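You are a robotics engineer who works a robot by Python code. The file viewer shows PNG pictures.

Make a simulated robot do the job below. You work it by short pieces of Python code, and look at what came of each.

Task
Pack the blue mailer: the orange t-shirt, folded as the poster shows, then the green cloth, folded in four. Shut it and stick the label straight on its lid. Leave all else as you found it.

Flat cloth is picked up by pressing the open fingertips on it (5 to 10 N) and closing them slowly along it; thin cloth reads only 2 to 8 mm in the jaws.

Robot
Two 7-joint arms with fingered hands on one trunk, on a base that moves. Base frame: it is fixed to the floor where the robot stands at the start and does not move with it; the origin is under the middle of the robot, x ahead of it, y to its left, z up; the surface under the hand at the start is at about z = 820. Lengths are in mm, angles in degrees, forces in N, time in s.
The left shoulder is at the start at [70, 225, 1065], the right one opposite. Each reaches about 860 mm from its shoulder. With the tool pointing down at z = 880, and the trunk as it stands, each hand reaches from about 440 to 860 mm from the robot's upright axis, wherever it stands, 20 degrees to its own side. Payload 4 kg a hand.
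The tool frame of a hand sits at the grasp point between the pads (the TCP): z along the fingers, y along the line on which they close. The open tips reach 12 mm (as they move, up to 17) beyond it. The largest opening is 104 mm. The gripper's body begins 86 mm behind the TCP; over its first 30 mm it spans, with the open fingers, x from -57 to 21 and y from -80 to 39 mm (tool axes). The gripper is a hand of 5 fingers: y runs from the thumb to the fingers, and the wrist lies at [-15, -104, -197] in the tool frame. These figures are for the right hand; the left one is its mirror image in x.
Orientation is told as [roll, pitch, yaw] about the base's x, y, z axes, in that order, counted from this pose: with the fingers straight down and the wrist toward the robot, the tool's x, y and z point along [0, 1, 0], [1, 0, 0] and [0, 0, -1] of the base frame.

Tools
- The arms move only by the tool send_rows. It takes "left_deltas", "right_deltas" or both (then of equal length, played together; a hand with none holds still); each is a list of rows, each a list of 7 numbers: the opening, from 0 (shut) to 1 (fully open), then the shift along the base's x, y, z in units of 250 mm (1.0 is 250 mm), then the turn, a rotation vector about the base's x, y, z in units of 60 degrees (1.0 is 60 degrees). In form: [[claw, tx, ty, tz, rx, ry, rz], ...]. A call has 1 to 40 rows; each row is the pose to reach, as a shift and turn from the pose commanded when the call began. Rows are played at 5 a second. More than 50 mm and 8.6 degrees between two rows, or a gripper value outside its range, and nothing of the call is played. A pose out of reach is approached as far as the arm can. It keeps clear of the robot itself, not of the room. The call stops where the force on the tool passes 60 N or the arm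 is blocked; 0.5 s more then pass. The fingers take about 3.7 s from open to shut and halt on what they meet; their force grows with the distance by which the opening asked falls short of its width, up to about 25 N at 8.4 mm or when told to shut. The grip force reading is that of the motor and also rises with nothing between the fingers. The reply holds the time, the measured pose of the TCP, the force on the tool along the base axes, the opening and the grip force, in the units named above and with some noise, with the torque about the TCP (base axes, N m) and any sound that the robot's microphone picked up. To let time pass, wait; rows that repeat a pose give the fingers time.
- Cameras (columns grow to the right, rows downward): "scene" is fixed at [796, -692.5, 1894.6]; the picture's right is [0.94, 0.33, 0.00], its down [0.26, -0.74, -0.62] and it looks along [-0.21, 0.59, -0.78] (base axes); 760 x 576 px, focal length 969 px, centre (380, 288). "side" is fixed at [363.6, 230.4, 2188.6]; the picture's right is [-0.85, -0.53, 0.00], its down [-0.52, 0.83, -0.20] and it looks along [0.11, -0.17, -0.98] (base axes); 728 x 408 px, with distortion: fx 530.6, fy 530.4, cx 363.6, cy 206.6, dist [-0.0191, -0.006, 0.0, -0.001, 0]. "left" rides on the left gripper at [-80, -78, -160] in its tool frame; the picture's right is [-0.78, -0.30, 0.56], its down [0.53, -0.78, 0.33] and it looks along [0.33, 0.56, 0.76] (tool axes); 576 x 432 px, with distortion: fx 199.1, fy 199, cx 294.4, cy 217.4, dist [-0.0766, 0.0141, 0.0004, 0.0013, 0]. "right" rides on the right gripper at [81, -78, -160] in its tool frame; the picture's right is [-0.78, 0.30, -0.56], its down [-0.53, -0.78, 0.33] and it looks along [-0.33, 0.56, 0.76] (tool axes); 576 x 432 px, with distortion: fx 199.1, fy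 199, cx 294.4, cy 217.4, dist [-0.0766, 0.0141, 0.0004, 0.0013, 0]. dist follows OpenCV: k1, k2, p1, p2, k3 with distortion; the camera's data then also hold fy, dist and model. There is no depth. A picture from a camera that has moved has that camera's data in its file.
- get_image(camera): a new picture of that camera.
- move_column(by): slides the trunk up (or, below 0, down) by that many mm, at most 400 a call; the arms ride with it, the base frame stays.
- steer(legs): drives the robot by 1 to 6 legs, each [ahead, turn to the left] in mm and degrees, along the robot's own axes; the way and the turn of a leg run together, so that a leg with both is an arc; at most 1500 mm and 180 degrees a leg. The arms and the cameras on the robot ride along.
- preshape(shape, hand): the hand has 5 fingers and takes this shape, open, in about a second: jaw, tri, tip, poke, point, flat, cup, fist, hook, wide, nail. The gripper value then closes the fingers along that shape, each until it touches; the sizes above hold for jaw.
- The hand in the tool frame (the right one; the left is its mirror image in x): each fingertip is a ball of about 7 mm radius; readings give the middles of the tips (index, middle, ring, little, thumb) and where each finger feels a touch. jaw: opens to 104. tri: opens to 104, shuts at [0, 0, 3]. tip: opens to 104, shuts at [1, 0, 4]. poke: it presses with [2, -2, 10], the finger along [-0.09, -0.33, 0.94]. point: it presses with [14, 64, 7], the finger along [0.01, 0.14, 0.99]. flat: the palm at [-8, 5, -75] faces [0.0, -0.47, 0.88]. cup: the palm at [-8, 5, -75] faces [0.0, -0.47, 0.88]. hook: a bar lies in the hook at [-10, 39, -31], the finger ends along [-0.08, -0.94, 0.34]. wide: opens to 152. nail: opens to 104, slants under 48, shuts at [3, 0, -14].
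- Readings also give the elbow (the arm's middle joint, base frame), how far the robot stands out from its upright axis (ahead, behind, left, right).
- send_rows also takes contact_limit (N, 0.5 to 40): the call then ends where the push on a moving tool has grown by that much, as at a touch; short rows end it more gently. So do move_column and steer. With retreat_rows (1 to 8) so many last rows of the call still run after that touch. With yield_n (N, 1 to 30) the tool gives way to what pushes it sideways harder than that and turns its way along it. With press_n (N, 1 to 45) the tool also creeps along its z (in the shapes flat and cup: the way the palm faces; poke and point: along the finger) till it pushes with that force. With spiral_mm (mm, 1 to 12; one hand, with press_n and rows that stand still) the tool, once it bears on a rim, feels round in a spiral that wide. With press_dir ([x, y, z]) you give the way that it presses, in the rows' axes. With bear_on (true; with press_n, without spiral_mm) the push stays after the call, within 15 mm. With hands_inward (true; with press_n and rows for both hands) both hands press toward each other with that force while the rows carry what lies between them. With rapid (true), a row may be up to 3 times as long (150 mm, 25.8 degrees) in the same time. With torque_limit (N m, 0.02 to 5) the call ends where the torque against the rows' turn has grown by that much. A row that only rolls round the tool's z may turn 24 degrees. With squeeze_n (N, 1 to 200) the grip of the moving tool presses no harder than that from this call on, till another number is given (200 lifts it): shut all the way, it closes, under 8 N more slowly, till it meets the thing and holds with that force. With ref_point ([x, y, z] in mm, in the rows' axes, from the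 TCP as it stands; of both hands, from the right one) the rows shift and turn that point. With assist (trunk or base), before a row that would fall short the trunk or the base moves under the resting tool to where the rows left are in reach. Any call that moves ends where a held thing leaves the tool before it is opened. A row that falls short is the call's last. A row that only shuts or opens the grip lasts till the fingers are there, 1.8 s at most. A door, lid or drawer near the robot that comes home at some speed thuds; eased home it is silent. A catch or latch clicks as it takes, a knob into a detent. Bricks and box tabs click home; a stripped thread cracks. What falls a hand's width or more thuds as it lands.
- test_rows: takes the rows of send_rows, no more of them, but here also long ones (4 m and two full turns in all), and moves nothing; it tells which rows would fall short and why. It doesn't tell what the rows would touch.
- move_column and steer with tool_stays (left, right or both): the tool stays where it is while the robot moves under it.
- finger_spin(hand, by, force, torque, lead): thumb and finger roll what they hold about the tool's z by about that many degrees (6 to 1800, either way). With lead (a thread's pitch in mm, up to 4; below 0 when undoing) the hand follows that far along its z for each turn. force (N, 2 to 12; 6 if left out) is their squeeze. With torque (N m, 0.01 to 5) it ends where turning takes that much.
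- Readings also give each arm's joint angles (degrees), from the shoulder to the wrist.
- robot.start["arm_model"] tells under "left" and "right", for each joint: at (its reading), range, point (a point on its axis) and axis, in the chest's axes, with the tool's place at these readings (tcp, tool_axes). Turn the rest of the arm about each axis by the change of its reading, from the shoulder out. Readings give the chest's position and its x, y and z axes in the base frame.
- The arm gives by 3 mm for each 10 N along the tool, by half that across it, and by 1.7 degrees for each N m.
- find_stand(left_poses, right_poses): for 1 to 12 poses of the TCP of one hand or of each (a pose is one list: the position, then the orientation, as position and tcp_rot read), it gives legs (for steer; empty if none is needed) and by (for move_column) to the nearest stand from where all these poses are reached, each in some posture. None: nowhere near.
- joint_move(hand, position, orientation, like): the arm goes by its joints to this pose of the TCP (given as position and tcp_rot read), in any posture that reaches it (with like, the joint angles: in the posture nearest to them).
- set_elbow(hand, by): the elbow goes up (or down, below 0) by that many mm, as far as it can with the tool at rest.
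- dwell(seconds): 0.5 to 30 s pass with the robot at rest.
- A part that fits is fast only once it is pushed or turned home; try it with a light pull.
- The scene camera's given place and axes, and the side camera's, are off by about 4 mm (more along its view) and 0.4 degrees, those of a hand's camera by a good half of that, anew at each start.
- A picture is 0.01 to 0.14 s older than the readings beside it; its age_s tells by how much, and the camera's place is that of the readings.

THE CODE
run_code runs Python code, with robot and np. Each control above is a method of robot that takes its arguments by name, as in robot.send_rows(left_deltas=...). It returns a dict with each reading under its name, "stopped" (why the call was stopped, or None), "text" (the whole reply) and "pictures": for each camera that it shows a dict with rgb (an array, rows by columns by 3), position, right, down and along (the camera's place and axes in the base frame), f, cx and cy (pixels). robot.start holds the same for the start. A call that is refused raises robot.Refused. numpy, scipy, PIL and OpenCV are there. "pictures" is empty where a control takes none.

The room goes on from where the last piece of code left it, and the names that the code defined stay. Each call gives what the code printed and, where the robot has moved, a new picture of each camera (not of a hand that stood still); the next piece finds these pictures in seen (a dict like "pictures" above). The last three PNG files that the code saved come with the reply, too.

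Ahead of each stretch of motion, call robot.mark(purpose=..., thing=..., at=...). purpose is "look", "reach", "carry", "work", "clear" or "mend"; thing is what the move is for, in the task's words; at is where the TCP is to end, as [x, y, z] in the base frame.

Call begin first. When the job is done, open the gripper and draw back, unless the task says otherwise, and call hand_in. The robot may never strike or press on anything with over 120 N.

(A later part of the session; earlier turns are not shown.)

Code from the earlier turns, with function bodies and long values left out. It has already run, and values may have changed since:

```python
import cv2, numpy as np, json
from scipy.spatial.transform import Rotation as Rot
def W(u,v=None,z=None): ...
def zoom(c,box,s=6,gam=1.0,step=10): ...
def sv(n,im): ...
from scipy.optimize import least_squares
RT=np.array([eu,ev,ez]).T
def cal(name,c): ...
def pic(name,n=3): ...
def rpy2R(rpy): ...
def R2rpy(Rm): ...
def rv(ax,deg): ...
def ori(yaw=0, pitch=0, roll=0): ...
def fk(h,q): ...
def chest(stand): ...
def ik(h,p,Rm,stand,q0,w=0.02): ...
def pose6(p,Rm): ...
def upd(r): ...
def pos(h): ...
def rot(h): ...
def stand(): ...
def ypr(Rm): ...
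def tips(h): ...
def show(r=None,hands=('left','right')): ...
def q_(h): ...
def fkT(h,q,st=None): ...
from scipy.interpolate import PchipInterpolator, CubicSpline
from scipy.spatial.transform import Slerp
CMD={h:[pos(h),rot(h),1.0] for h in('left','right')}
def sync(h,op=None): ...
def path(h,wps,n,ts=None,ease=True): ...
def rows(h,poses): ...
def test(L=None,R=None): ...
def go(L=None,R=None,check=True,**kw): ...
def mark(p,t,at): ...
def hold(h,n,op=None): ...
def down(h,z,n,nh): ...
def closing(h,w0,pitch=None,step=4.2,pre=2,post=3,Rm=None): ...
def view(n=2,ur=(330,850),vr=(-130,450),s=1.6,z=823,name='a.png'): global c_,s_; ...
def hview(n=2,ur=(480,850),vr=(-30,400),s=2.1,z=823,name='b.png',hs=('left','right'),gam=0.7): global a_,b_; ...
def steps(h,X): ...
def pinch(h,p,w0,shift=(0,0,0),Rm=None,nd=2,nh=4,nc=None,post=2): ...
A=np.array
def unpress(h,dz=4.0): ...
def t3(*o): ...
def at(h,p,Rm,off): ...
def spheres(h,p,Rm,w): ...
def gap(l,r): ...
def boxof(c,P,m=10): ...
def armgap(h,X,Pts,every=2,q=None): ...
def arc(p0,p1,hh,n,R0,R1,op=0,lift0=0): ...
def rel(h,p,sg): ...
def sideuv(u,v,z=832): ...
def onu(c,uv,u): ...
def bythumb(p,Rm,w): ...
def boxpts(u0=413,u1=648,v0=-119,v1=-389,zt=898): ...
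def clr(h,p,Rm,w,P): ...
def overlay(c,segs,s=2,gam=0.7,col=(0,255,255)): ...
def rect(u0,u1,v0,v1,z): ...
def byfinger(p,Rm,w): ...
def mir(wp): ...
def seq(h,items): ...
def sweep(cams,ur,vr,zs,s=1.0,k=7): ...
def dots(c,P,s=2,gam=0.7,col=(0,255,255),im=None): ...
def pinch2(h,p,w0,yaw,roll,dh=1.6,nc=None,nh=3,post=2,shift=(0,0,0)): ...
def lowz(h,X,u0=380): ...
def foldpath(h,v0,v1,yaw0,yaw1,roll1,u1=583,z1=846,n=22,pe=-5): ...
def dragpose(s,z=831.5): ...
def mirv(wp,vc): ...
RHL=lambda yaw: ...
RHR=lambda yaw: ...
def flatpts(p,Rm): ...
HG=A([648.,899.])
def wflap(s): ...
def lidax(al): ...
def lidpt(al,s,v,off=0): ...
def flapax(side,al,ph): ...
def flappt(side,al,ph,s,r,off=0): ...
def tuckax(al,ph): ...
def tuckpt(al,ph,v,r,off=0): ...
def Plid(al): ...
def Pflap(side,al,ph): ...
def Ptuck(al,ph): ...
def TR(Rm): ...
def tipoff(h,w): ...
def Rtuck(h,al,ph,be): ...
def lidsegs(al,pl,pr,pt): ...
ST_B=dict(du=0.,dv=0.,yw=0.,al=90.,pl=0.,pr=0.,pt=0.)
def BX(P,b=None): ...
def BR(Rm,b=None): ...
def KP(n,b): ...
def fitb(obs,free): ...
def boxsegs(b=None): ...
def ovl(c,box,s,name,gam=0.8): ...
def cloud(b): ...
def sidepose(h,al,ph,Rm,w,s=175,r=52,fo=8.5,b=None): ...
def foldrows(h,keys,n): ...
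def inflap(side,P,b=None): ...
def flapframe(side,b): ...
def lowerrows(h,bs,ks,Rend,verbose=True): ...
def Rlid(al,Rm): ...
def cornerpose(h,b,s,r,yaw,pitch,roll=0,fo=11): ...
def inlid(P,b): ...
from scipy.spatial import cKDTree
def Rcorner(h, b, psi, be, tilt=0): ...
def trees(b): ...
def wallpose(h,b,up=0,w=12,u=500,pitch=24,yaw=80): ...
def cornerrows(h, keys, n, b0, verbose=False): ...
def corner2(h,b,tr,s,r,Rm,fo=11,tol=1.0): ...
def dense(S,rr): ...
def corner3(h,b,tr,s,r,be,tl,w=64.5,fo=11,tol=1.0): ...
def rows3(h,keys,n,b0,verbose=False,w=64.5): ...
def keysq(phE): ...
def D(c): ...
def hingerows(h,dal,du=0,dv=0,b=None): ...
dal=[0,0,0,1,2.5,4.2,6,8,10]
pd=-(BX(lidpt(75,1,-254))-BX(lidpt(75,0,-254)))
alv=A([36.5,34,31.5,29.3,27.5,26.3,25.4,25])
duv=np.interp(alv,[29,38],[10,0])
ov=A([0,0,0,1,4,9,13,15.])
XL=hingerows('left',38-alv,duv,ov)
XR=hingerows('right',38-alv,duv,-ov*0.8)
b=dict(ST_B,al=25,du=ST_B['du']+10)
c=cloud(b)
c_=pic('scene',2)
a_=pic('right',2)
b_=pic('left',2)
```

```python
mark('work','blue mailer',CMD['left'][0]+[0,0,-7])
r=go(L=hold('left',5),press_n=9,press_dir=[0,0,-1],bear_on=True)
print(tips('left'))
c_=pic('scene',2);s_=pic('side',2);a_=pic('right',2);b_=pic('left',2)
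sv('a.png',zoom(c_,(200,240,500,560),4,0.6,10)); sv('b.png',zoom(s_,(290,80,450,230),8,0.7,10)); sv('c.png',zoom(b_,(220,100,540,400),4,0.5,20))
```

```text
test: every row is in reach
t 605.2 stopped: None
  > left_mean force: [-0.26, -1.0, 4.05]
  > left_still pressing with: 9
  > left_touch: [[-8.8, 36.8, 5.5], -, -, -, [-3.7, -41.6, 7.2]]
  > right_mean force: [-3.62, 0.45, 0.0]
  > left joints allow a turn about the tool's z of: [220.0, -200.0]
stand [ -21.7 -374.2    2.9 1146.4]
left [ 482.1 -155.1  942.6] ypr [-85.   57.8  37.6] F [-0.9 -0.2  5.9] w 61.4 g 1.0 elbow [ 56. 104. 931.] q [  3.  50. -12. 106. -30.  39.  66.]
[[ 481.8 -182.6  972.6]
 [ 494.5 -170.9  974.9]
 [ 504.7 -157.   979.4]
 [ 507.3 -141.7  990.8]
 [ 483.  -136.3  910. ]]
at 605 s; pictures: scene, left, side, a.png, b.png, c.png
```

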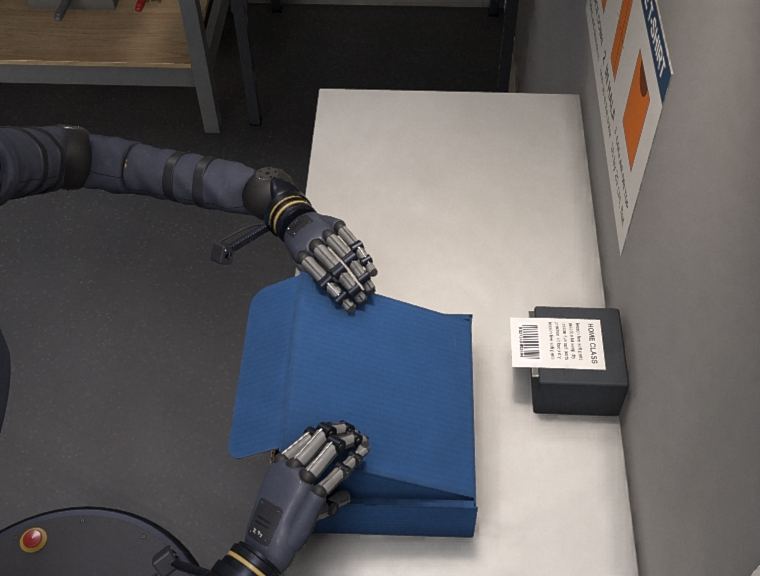

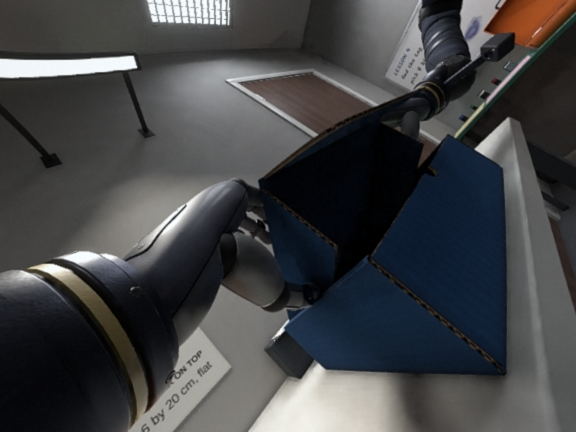

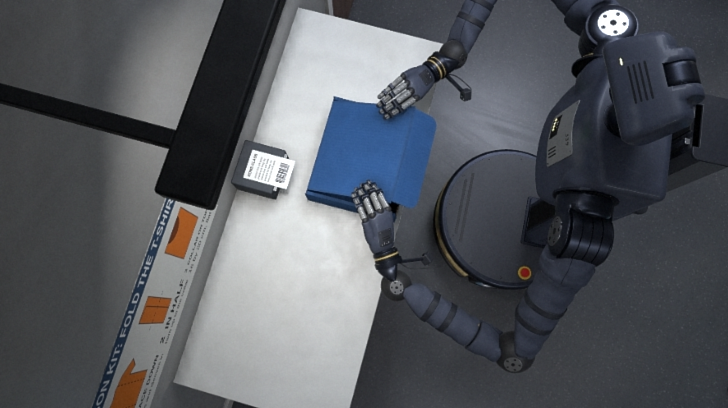

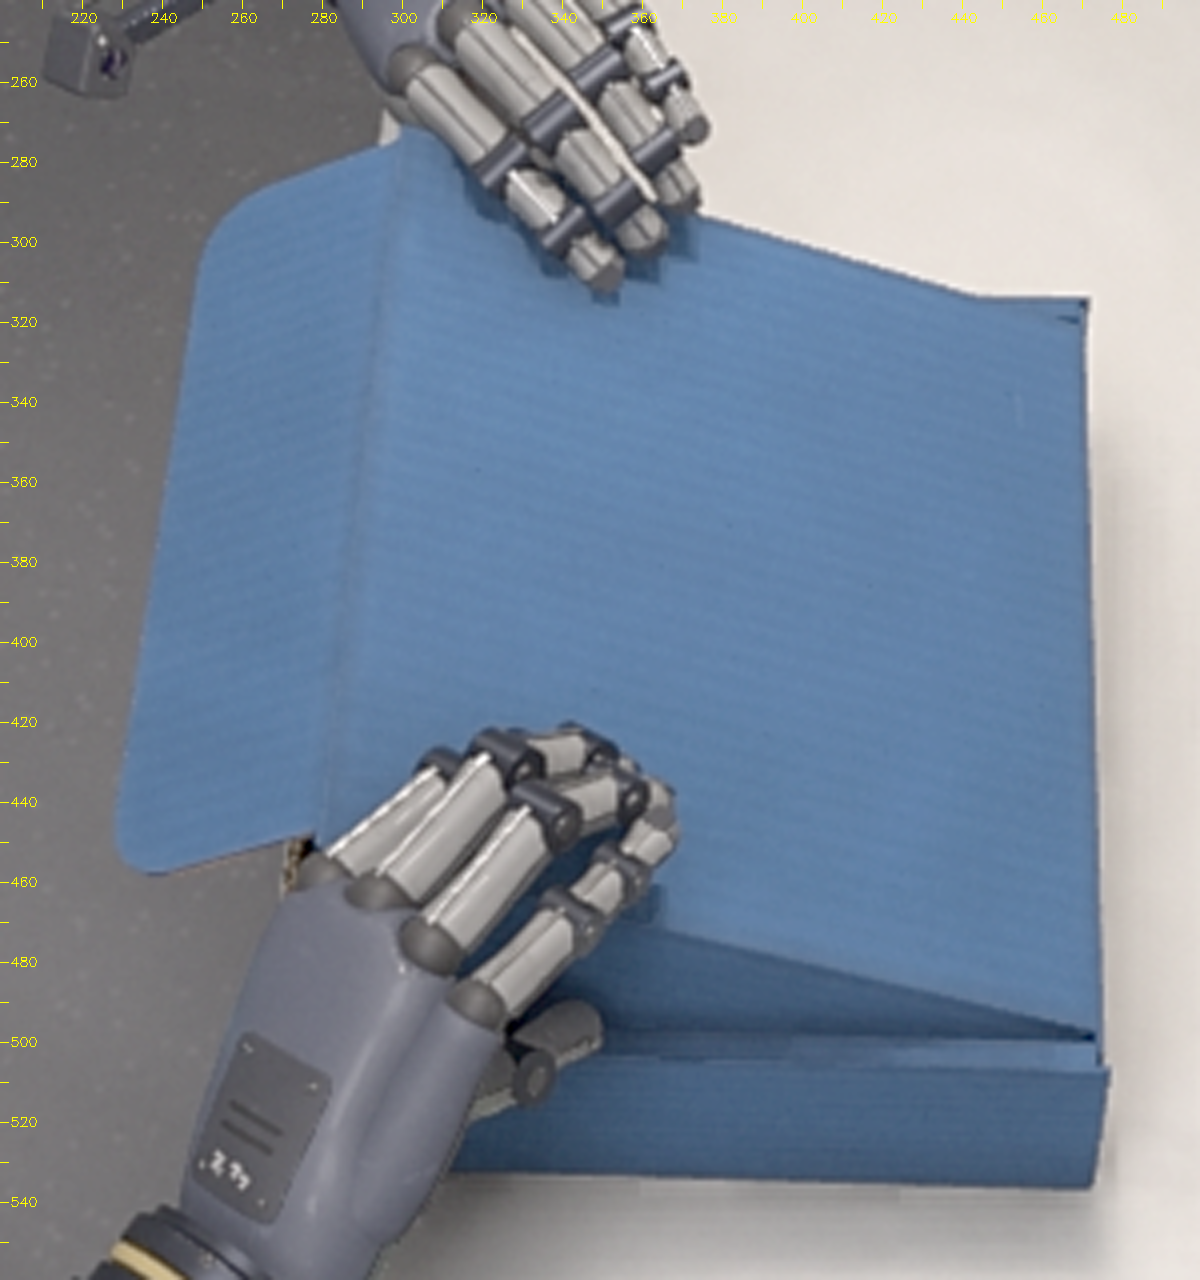

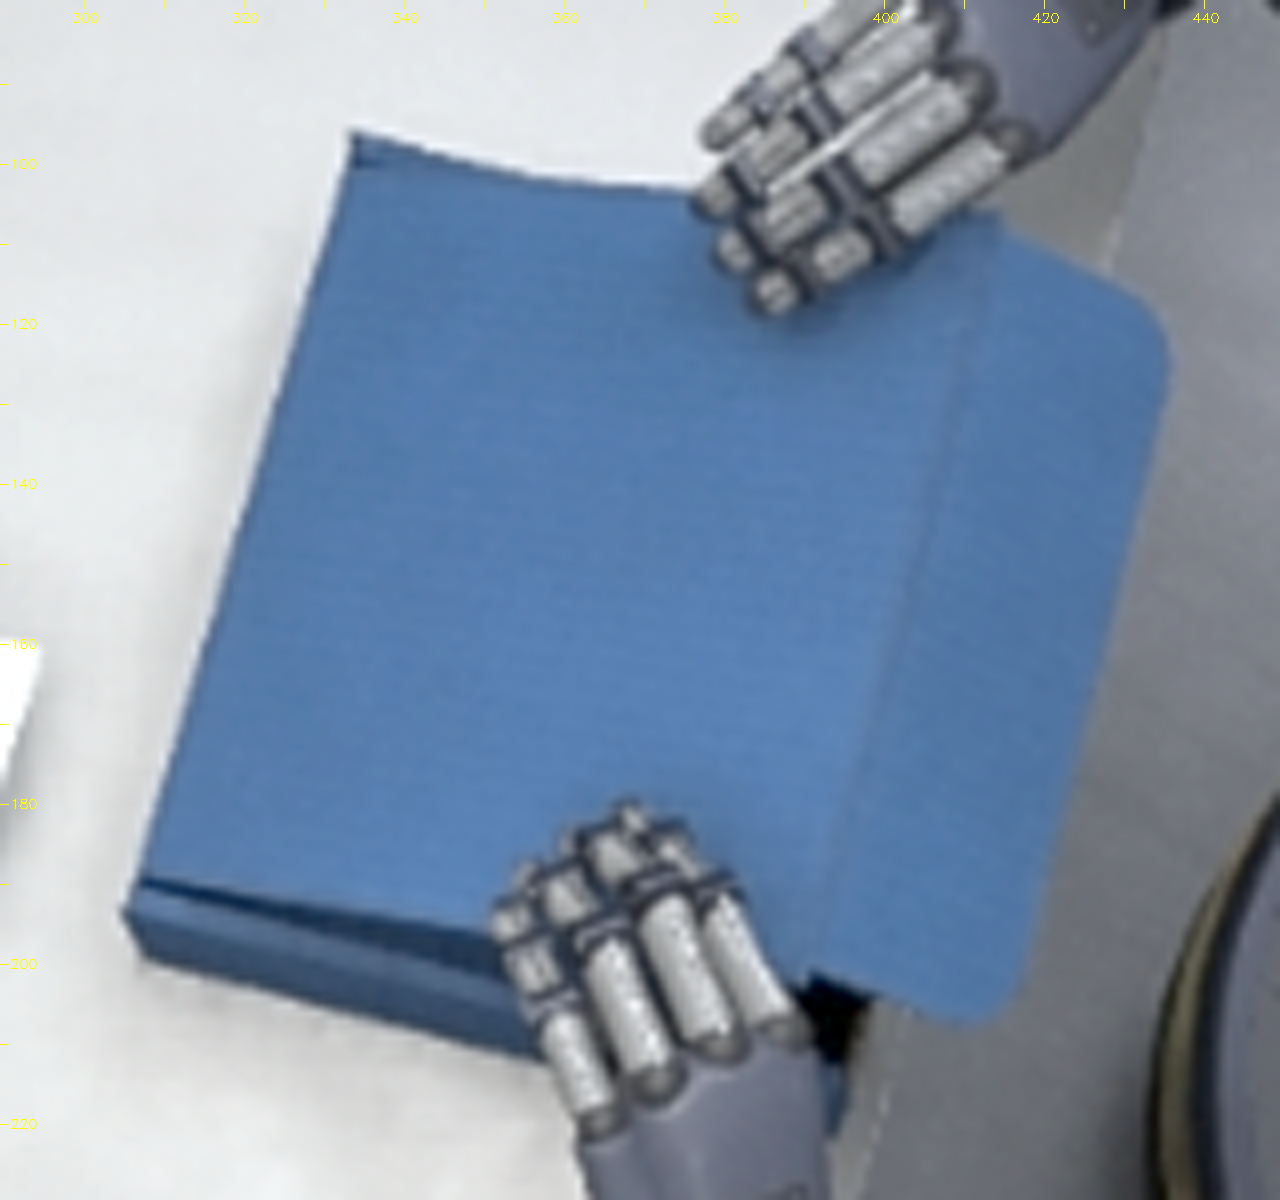

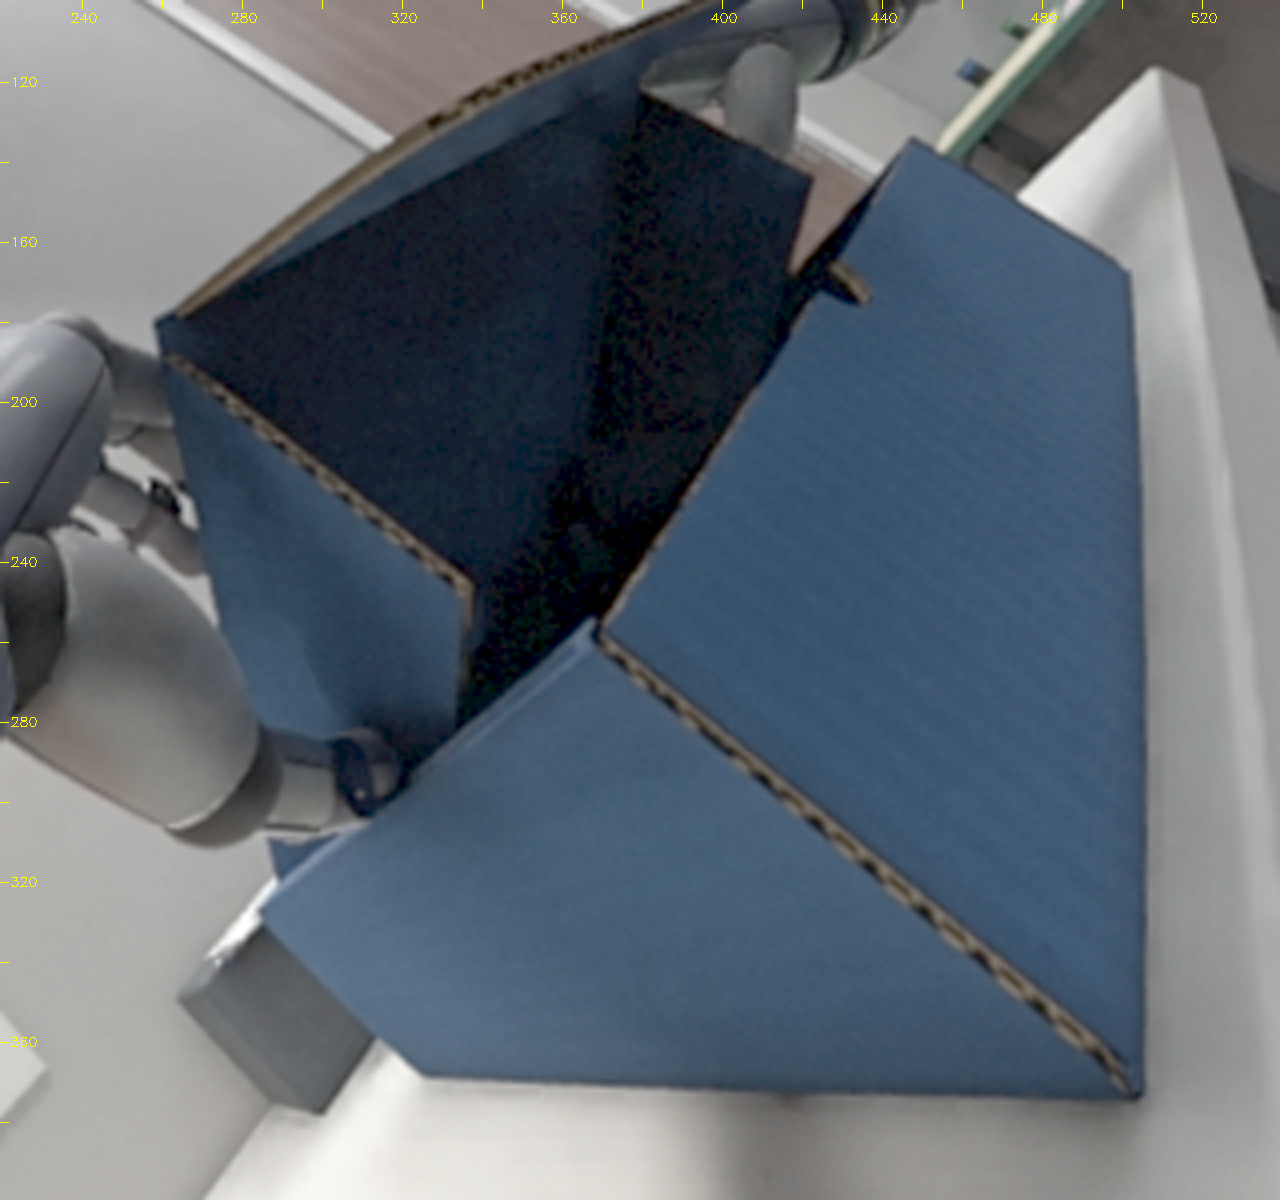

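```python
fitb([(c_,'RL',(471,314)),(c_,'RR',(476,507)),(c_,'RRb',(472,536)),(c_,'LL',(299.5,271)),(c_,'tL',(254,291)),(c_,'tR',(231,455)),
      (s_,'RR',(333.5,96)),(s_,'RL',(305,193.5)),(s_,'LR',(414,106)),(s_,'LL',(391,201)),(s_,'tR',(434,119)),(s_,'tL',(415,206)),
      (b_,'FL',(369,258)),(b_,'FLb',(503,374)),(b_,'FR',(447,134)),(b_,'FRb',(501,168)),(b_,'LL',(258,179))],['du','dv','yw','al','pt'])
t3((b_,(258,179)),(c_,(299.5,271)),(s_,(391,201))); print(KP('LL',ST_B).round(1))
t3((b_,(447,134)),(a_,(207,263))); print(KP('FR',ST_B).round(1))
print(inlid(tips('left')[0],ST_B).round(1))
def tuckhand(b,sf,r,v,yaw=0,fo=9.5,to=10):
    f=BX(lidpt(b['al'],sf,v,fo),b); t=BX(tuckpt(b['al'],b['pt'],v,r,to),b); d=f-t; L_=np.linalg.norm(d)
    pitch=np.degrees(np.arctan2(d[2],np.hypot(d[0],d[1]))); Rm=BR(ori(yaw,pitch,0),b)
    return at('right',(f+t)/2,Rm,(0,0,3.3)),Rm,L_-14,pitch
q=q_('right')
for al,pt,r_ in((23.5,53,42),(22,70,42),(21,90,42),(20,108,42),(16,106,42),(13,103,41)):
    b=dict(ST_B,al=al,pt=pt); p,Rm,w,pit=tuckhand(b,203,r_,-268); c=cloud(b); S_,rr=spheres('right',p,Rm,w)
    d=cKDTree(np.vstack([c['lid'],c['T']])).query(S_)[0]-rr; q,e,pts=ik('right',p,Rm,stand(),q)
    print(al,pt,p.round(),round(pit),round(w),'tips',d[[0,5,10,15,24]].round(),'rest',np.delete(d,[0,5,10,15,24]).min().round(),'box',clr('right',p,Rm,w,c['box']),'gap',gap((pos('left'),rot('left'),62),(p,Rm,w)),q.round(),round(e,1),pts[5].round())
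```

```text
{'du': -12.1, 'dv': -16.0, 'yw': 0.9, 'al': 24.8, 'pl': 91, 'pr': 91, 'pt': 50.4}
[('RL', (-0.0, 0.6)), ('RR', (1.6, 1.3)), ('RRb', (1.1, 2.1)), ('LL', (3.1, 0.1)), ('tL', (0.1, 0.2)), ('tR', (-0.6, 1.0)), ('RR', (-0.7, -0.6)), ('RL', (-0.3, -0.4)), ('LR', (-0.9, -1.8)), ('LL', (-2.3, -0.7)), ('tR', (1.4, -1.3)), ('tL', (-0.9, -0.4)), ('FL', (3.5, 5.0)), ('FLb', (4.1, 0.4)), ('FR', (1.4, 1.8)), ('FRb', (0.7, 0.3)), ('LL', (0.7, 3.1))]
[ 420.7 -148.8  995.1] [0.7, 0.7, 1.1]
[ 425.2 -149.4  995.5]
[ 400.4 -400.9  901. ] [0.3, 0.3]
[ 403.  -406.8  898. ]
[169.5  34.1   2.8]
23.5 53 [ 418. -286.  987.] 8 57 tips [ 2.  2.  4. 15.  2.] rest 20.0 box (75, 24) gap (np.float64(87.6), 1, 1) [  84.    6.  -81.  116.   43. -113.   98.] 0.0 [ 287. -303. 1168.]
22 70 [ 418. -286.  975.] 20 54 tips [ 2.  2.  4. 13.  2.] rest 20.0 box (56, 24) gap (np.float64(87.7), 0, 0) [  84.    4.  -90.  121.   31. -115.  104.] 0.0 [ 253. -303. 1125.]
21 90 [ 422. -286.  966.] 33 49 tips [ 2.  2.  3. 10.  2.] rest 20.0 box (40, 24) gap (np.float64(87.8), 0, 0) [  95.   -1. -108.  122.   27. -115.  121.] 0.0 [ 226. -304. 1073.]
20 108 [ 426. -285.  959.] 46 44 tips [2. 2. 3. 8. 2.] rest 19.0 box (30, 24) gap (np.float64(88.1), 0, 0) [ 108.  -15. -125.  121.   33. -115.  144.] 0.0 [ 212. -304. 1021.]
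16 106 [ 422. -286.  944.] 49 44 tips [2. 2. 3. 8. 2.] rest 20.0 box (15, 24) gap (np.float64(89.9), 0, 0) [ 109.  -21. -130.  119.   36. -115.  152.] 0.0 [ 205. -304.  997.]
13 103 [ 419. -286.  934.] 49 45 tips [2. 2. 3. 9. 2.] rest 20.0 box (4, 24) gap (np.float64(92.3), 0, 0) [ 109.  -23. -132.  118.   37. -115.  154.] 0.2 [ 202. -304.  985.]
at 605 s; pictures: none, as the robot has not moved
```

```python
ST_B.update(du=-14.5,dv=-14.5,yw=0.6,al=23.4,pt=50.); HG=A([648.,899.5])
def tuckhand(b,sf,r,v,yaw=35,fo=8.5,to=10):
    t=BX(tuckpt(b['al'],b['pt'],v,r,to),b); f0=BX(lidpt(b['al'],sf,v,fo),b)
    def f(x):
        Rm=BR(ori(yaw,x[0],0),b); p=at('right',t,Rm,(0,-x[1]/2-7,2.8)); ix=p+TR(Rm)@A([6,x[1]/2+7,3.8]); z=inlid(ix,b); return [z[0]-sf,z[2]-fo]
    x=least_squares(f,[30,55]).x; Rm=BR(ori(yaw,x[0],0),b)
    return at('right',t,Rm,(0,-x[1]/2-7,2.8)),Rm,x[1],x[0]
K_=A([(0,23.2,49,44,33),(3,23,68,44,34),(6,22.8,90,43,36),(9,22.2,110,42,38),(11,19,111,42,38),(14,14,107,41,38)],float)
TK=[];q=A([85,25,-100,122,30,-75,90.])
for t in range(15):
    al,pt,r_,yw=[float(PchipInterpolator(K_[:,0],K_[:,i])(t)) for i in range(1,5)]
    b=dict(ST_B,al=al,pt=pt); p,Rm,w,pit=tuckhand(b,208,r_,-280,yw); TK.append((p,Rm,w/104))
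    if t%2==0:
        c=cloud(b); S_,rr=spheres('right',p,Rm,w); d=cKDTree(np.vstack([c['lid'],c['T']])).query(S_)[0]-rr; q,e,pts=ik('right',p,Rm,stand(),q)
        print(round(al),round(pt),p.round(),round(pit),round(w),'tips',d[[0,5,10,15,24]].round(),'rest',np.delete(d,[0,5,10,15,24]).min().round(),'box',clr('right',p,Rm,w,c['box']),'gap',gap((pos('left'),rot('left'),62),(p,Rm,w)),q.round(),round(e,1))
cl=cloud(ST_B); ALL=np.vstack(list(cl.values()))
p0,R0_,_=CMD['right']; p1,R1,w1=TK[0]; sl=Slerp([0,1],Rot.from_matrix([R0_,R1]))
XA=path('right',[(p0+[-2,-20,14],sl(0.1).as_matrix(),64),(A([462,-408,998]),sl(0.5).as_matrix(),64),(A([428,-350,1018]),sl(0.88).as_matrix(),63),(p1+[-4,-4,16],R1,w1*104),(p1+[0,0,2],R1,w1*104)],16)
print(steps('right',XA),[clr('right',x[0],x[1],x[2]*104,ALL) for x in XA])
test(R=XA+TK[1:])
```

```text
23 49 [ 413. -273.  988.] 7 71 tips [ 2.  5. 11. 25.  2.] rest 18.0 box (76, 24) gap (np.float64(50.8), 1, 1) [ 95.  17. -90. 121.  52. -77.  78.] 0.0
23 61 [ 414. -274.  983.] 14 69 tips [ 1.  5. 11. 24.  2.] rest 18.0 box (66, 24) gap (np.float64(53.8), 1, 1) [ 93.  19. -92. 125.  42. -77.  82.] 0.0
23 75 [ 417. -275.  978.] 21 66 tips [ 1.  5. 11. 23.  2.] rest 17.0 box (56, 24) gap (np.float64(58.3), 1, 1) [ 90.  21. -95. 129.  29. -76.  85.] 0.0
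23 90 [ 421. -277.  973.] 29 60 tips [ 1.  5. 11. 22.  2.] rest 17.0 box (47, 24) gap (np.float64(63.7), 1, 0) [ 86.  24. -98. 132.  15. -74.  88.] 0.0
22 106 [ 426. -281.  969.] 38 53 tips [ 1.  5. 11. 21.  2.] rest 16.0 box (41, 24) gap (np.float64(69.9), 1, 0) [  81.   27. -101.  133.   -2.  -71.   91.] 0.0
21 111 [ 426. -282.  963.] 42 49 tips [ 1.  5. 10. 19.  2.] rest 15.0 box (34, 24) gap (np.float64(73.9), 1, 0) [  78.   28. -103.  133.  -12.  -71.   93.] 0.0
17 111 [ 422. -283.  950.] 46 48 tips [ 1.  4.  9. 18.  2.] rest 15.0 box (20, 24) gap (np.float64(78.2), 0, 0) [  74.   29. -105.  132.  -21.  -71.   95.] 0.0
14 107 [ 418. -283.  938.] 46 49 tips [ 1.  4.  8. 16.  2.] rest 15.0 box (8, 24) gap (np.float64(80.9), 0, 0) [  72.   29. -107.  132.  -24.  -71.   95.] 0.0
(np.float64(28.5), np.float64(6.0)) [(9, 0), (15, 0), (21, 0), (27, 0), (31, 24), (32, 24), (33, 24), (29, 24), (16, 24), (8, 24), (14, 24), (19, 24), (21, 24), (19, 0), (13, 0), (3, 0)]
test: every row is in reach
at 605 s; pictures: scene, side
```

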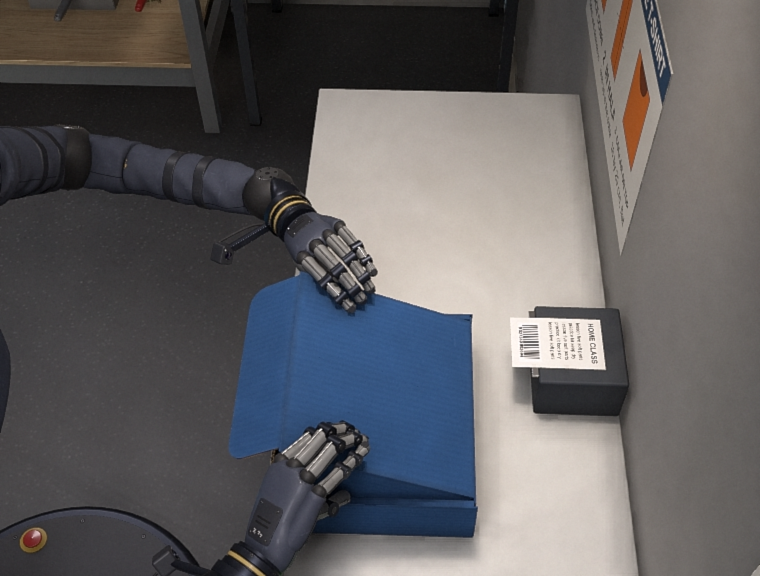

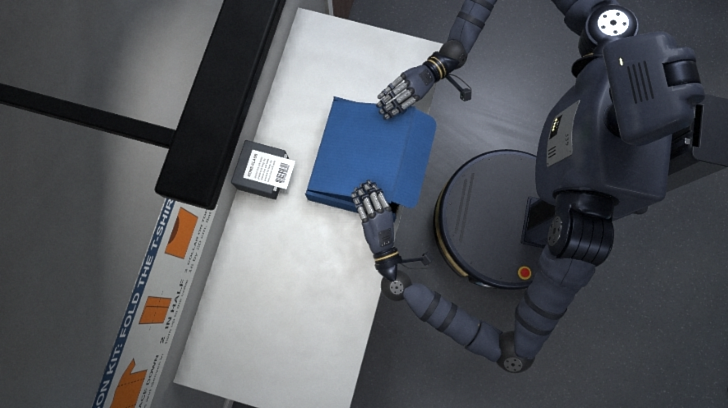

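```python
XA=path('right',[(p0+[-2,-20,14],sl(0.1).as_matrix(),65),(A([462,-410,1004]),sl(0.5).as_matrix(),68),(A([428,-352,1024]),sl(0.88).as_matrix(),71),(p1+[-4,-4,17],R1,w1*104),(p1+[0,0,2],R1,w1*104)],16)
mark('reach','mailer front flap',XA[-1][0])
r=go(R=XA)
if r and not r['stopped']:
    mark('work','mailer front flap',TK[9][0])
    r=go(R=TK[1:10])
show(None,['left']); print(tips('right'))
c_=pic('scene',2);s_=pic('side',2);a_=pic('right',2);b_=pic('left',2)
ST_B.update(al=22.2,pt=110)
ovl(c_,(180,200,520,570),4,'a.png'); ovl(a_,(100,100,460,432),4,'b.png',0.5); ovl(b_,(200,60,560,400),4,'c.png',0.5)
```

```text
test: every row is in reach
t 609.5 stopped: None
  > left_still pressing with: 9
  > left_touch: [[-9.1, 37.7, 5.8], -, -, -, [-2.2, -39.7, 5.5]]
  > right joints allow a turn about the tool's z of: [110.0, -30.0]
stand [ -21.9 -374.2    2.9 1147.3]
right [ 415.  -271.8  988.7] ypr [33.6  7.3 -0.1] F [-1.5 -1.3  1.1] w 72.2 g 0.0 elbow [ 338. -624. 1325.] q [ 124.   10. -116.  121.   59.  -51.   98.]
test: every row is in reach
t 611.8 stopped: None
  > left_still pressing with: 9
  > left_touch: [-, -, -, -, [0.1, -39.1, 5.3]]
  > right_touch: [-, -, -, -, [-4.6, -35.8, 11.4]]
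  > right joints allow a turn about the tool's z of: [80.0, -260.0]
stand [ -22.1 -374.7    2.9 1147.3]
right [ 427.2 -281.5  967.7] ypr [38.1 40.8  0.6] F [-4.3 -0.1  1.8] w 50.3 g 0.0 elbow [ 376. -661. 1221.] q [ 105.   17. -126.  133.   -7.  -74.  122.]
stand [ -22.1 -374.7    2.9 1147.3]
left [ 482.4 -155.2  937.7] ypr [-85.9  57.6  38.5] F [ 1.6 -3.7 11.4] w 59.0 g 0.1 elbow [ 56. 101. 929.] q [  3.  49. -12. 105. -31.  40.  64.]
[[ 444.2 -260.2  986.2]
 [ 455.1 -273.5  985.7]
 [ 464.4 -288.   989.4]
 [ 467.8 -303.5 1000.1]
 [ 407.3 -294.1  943.5]]
at 612 s; pictures: scene, right, left, side, a.png, b.png, c.png
```

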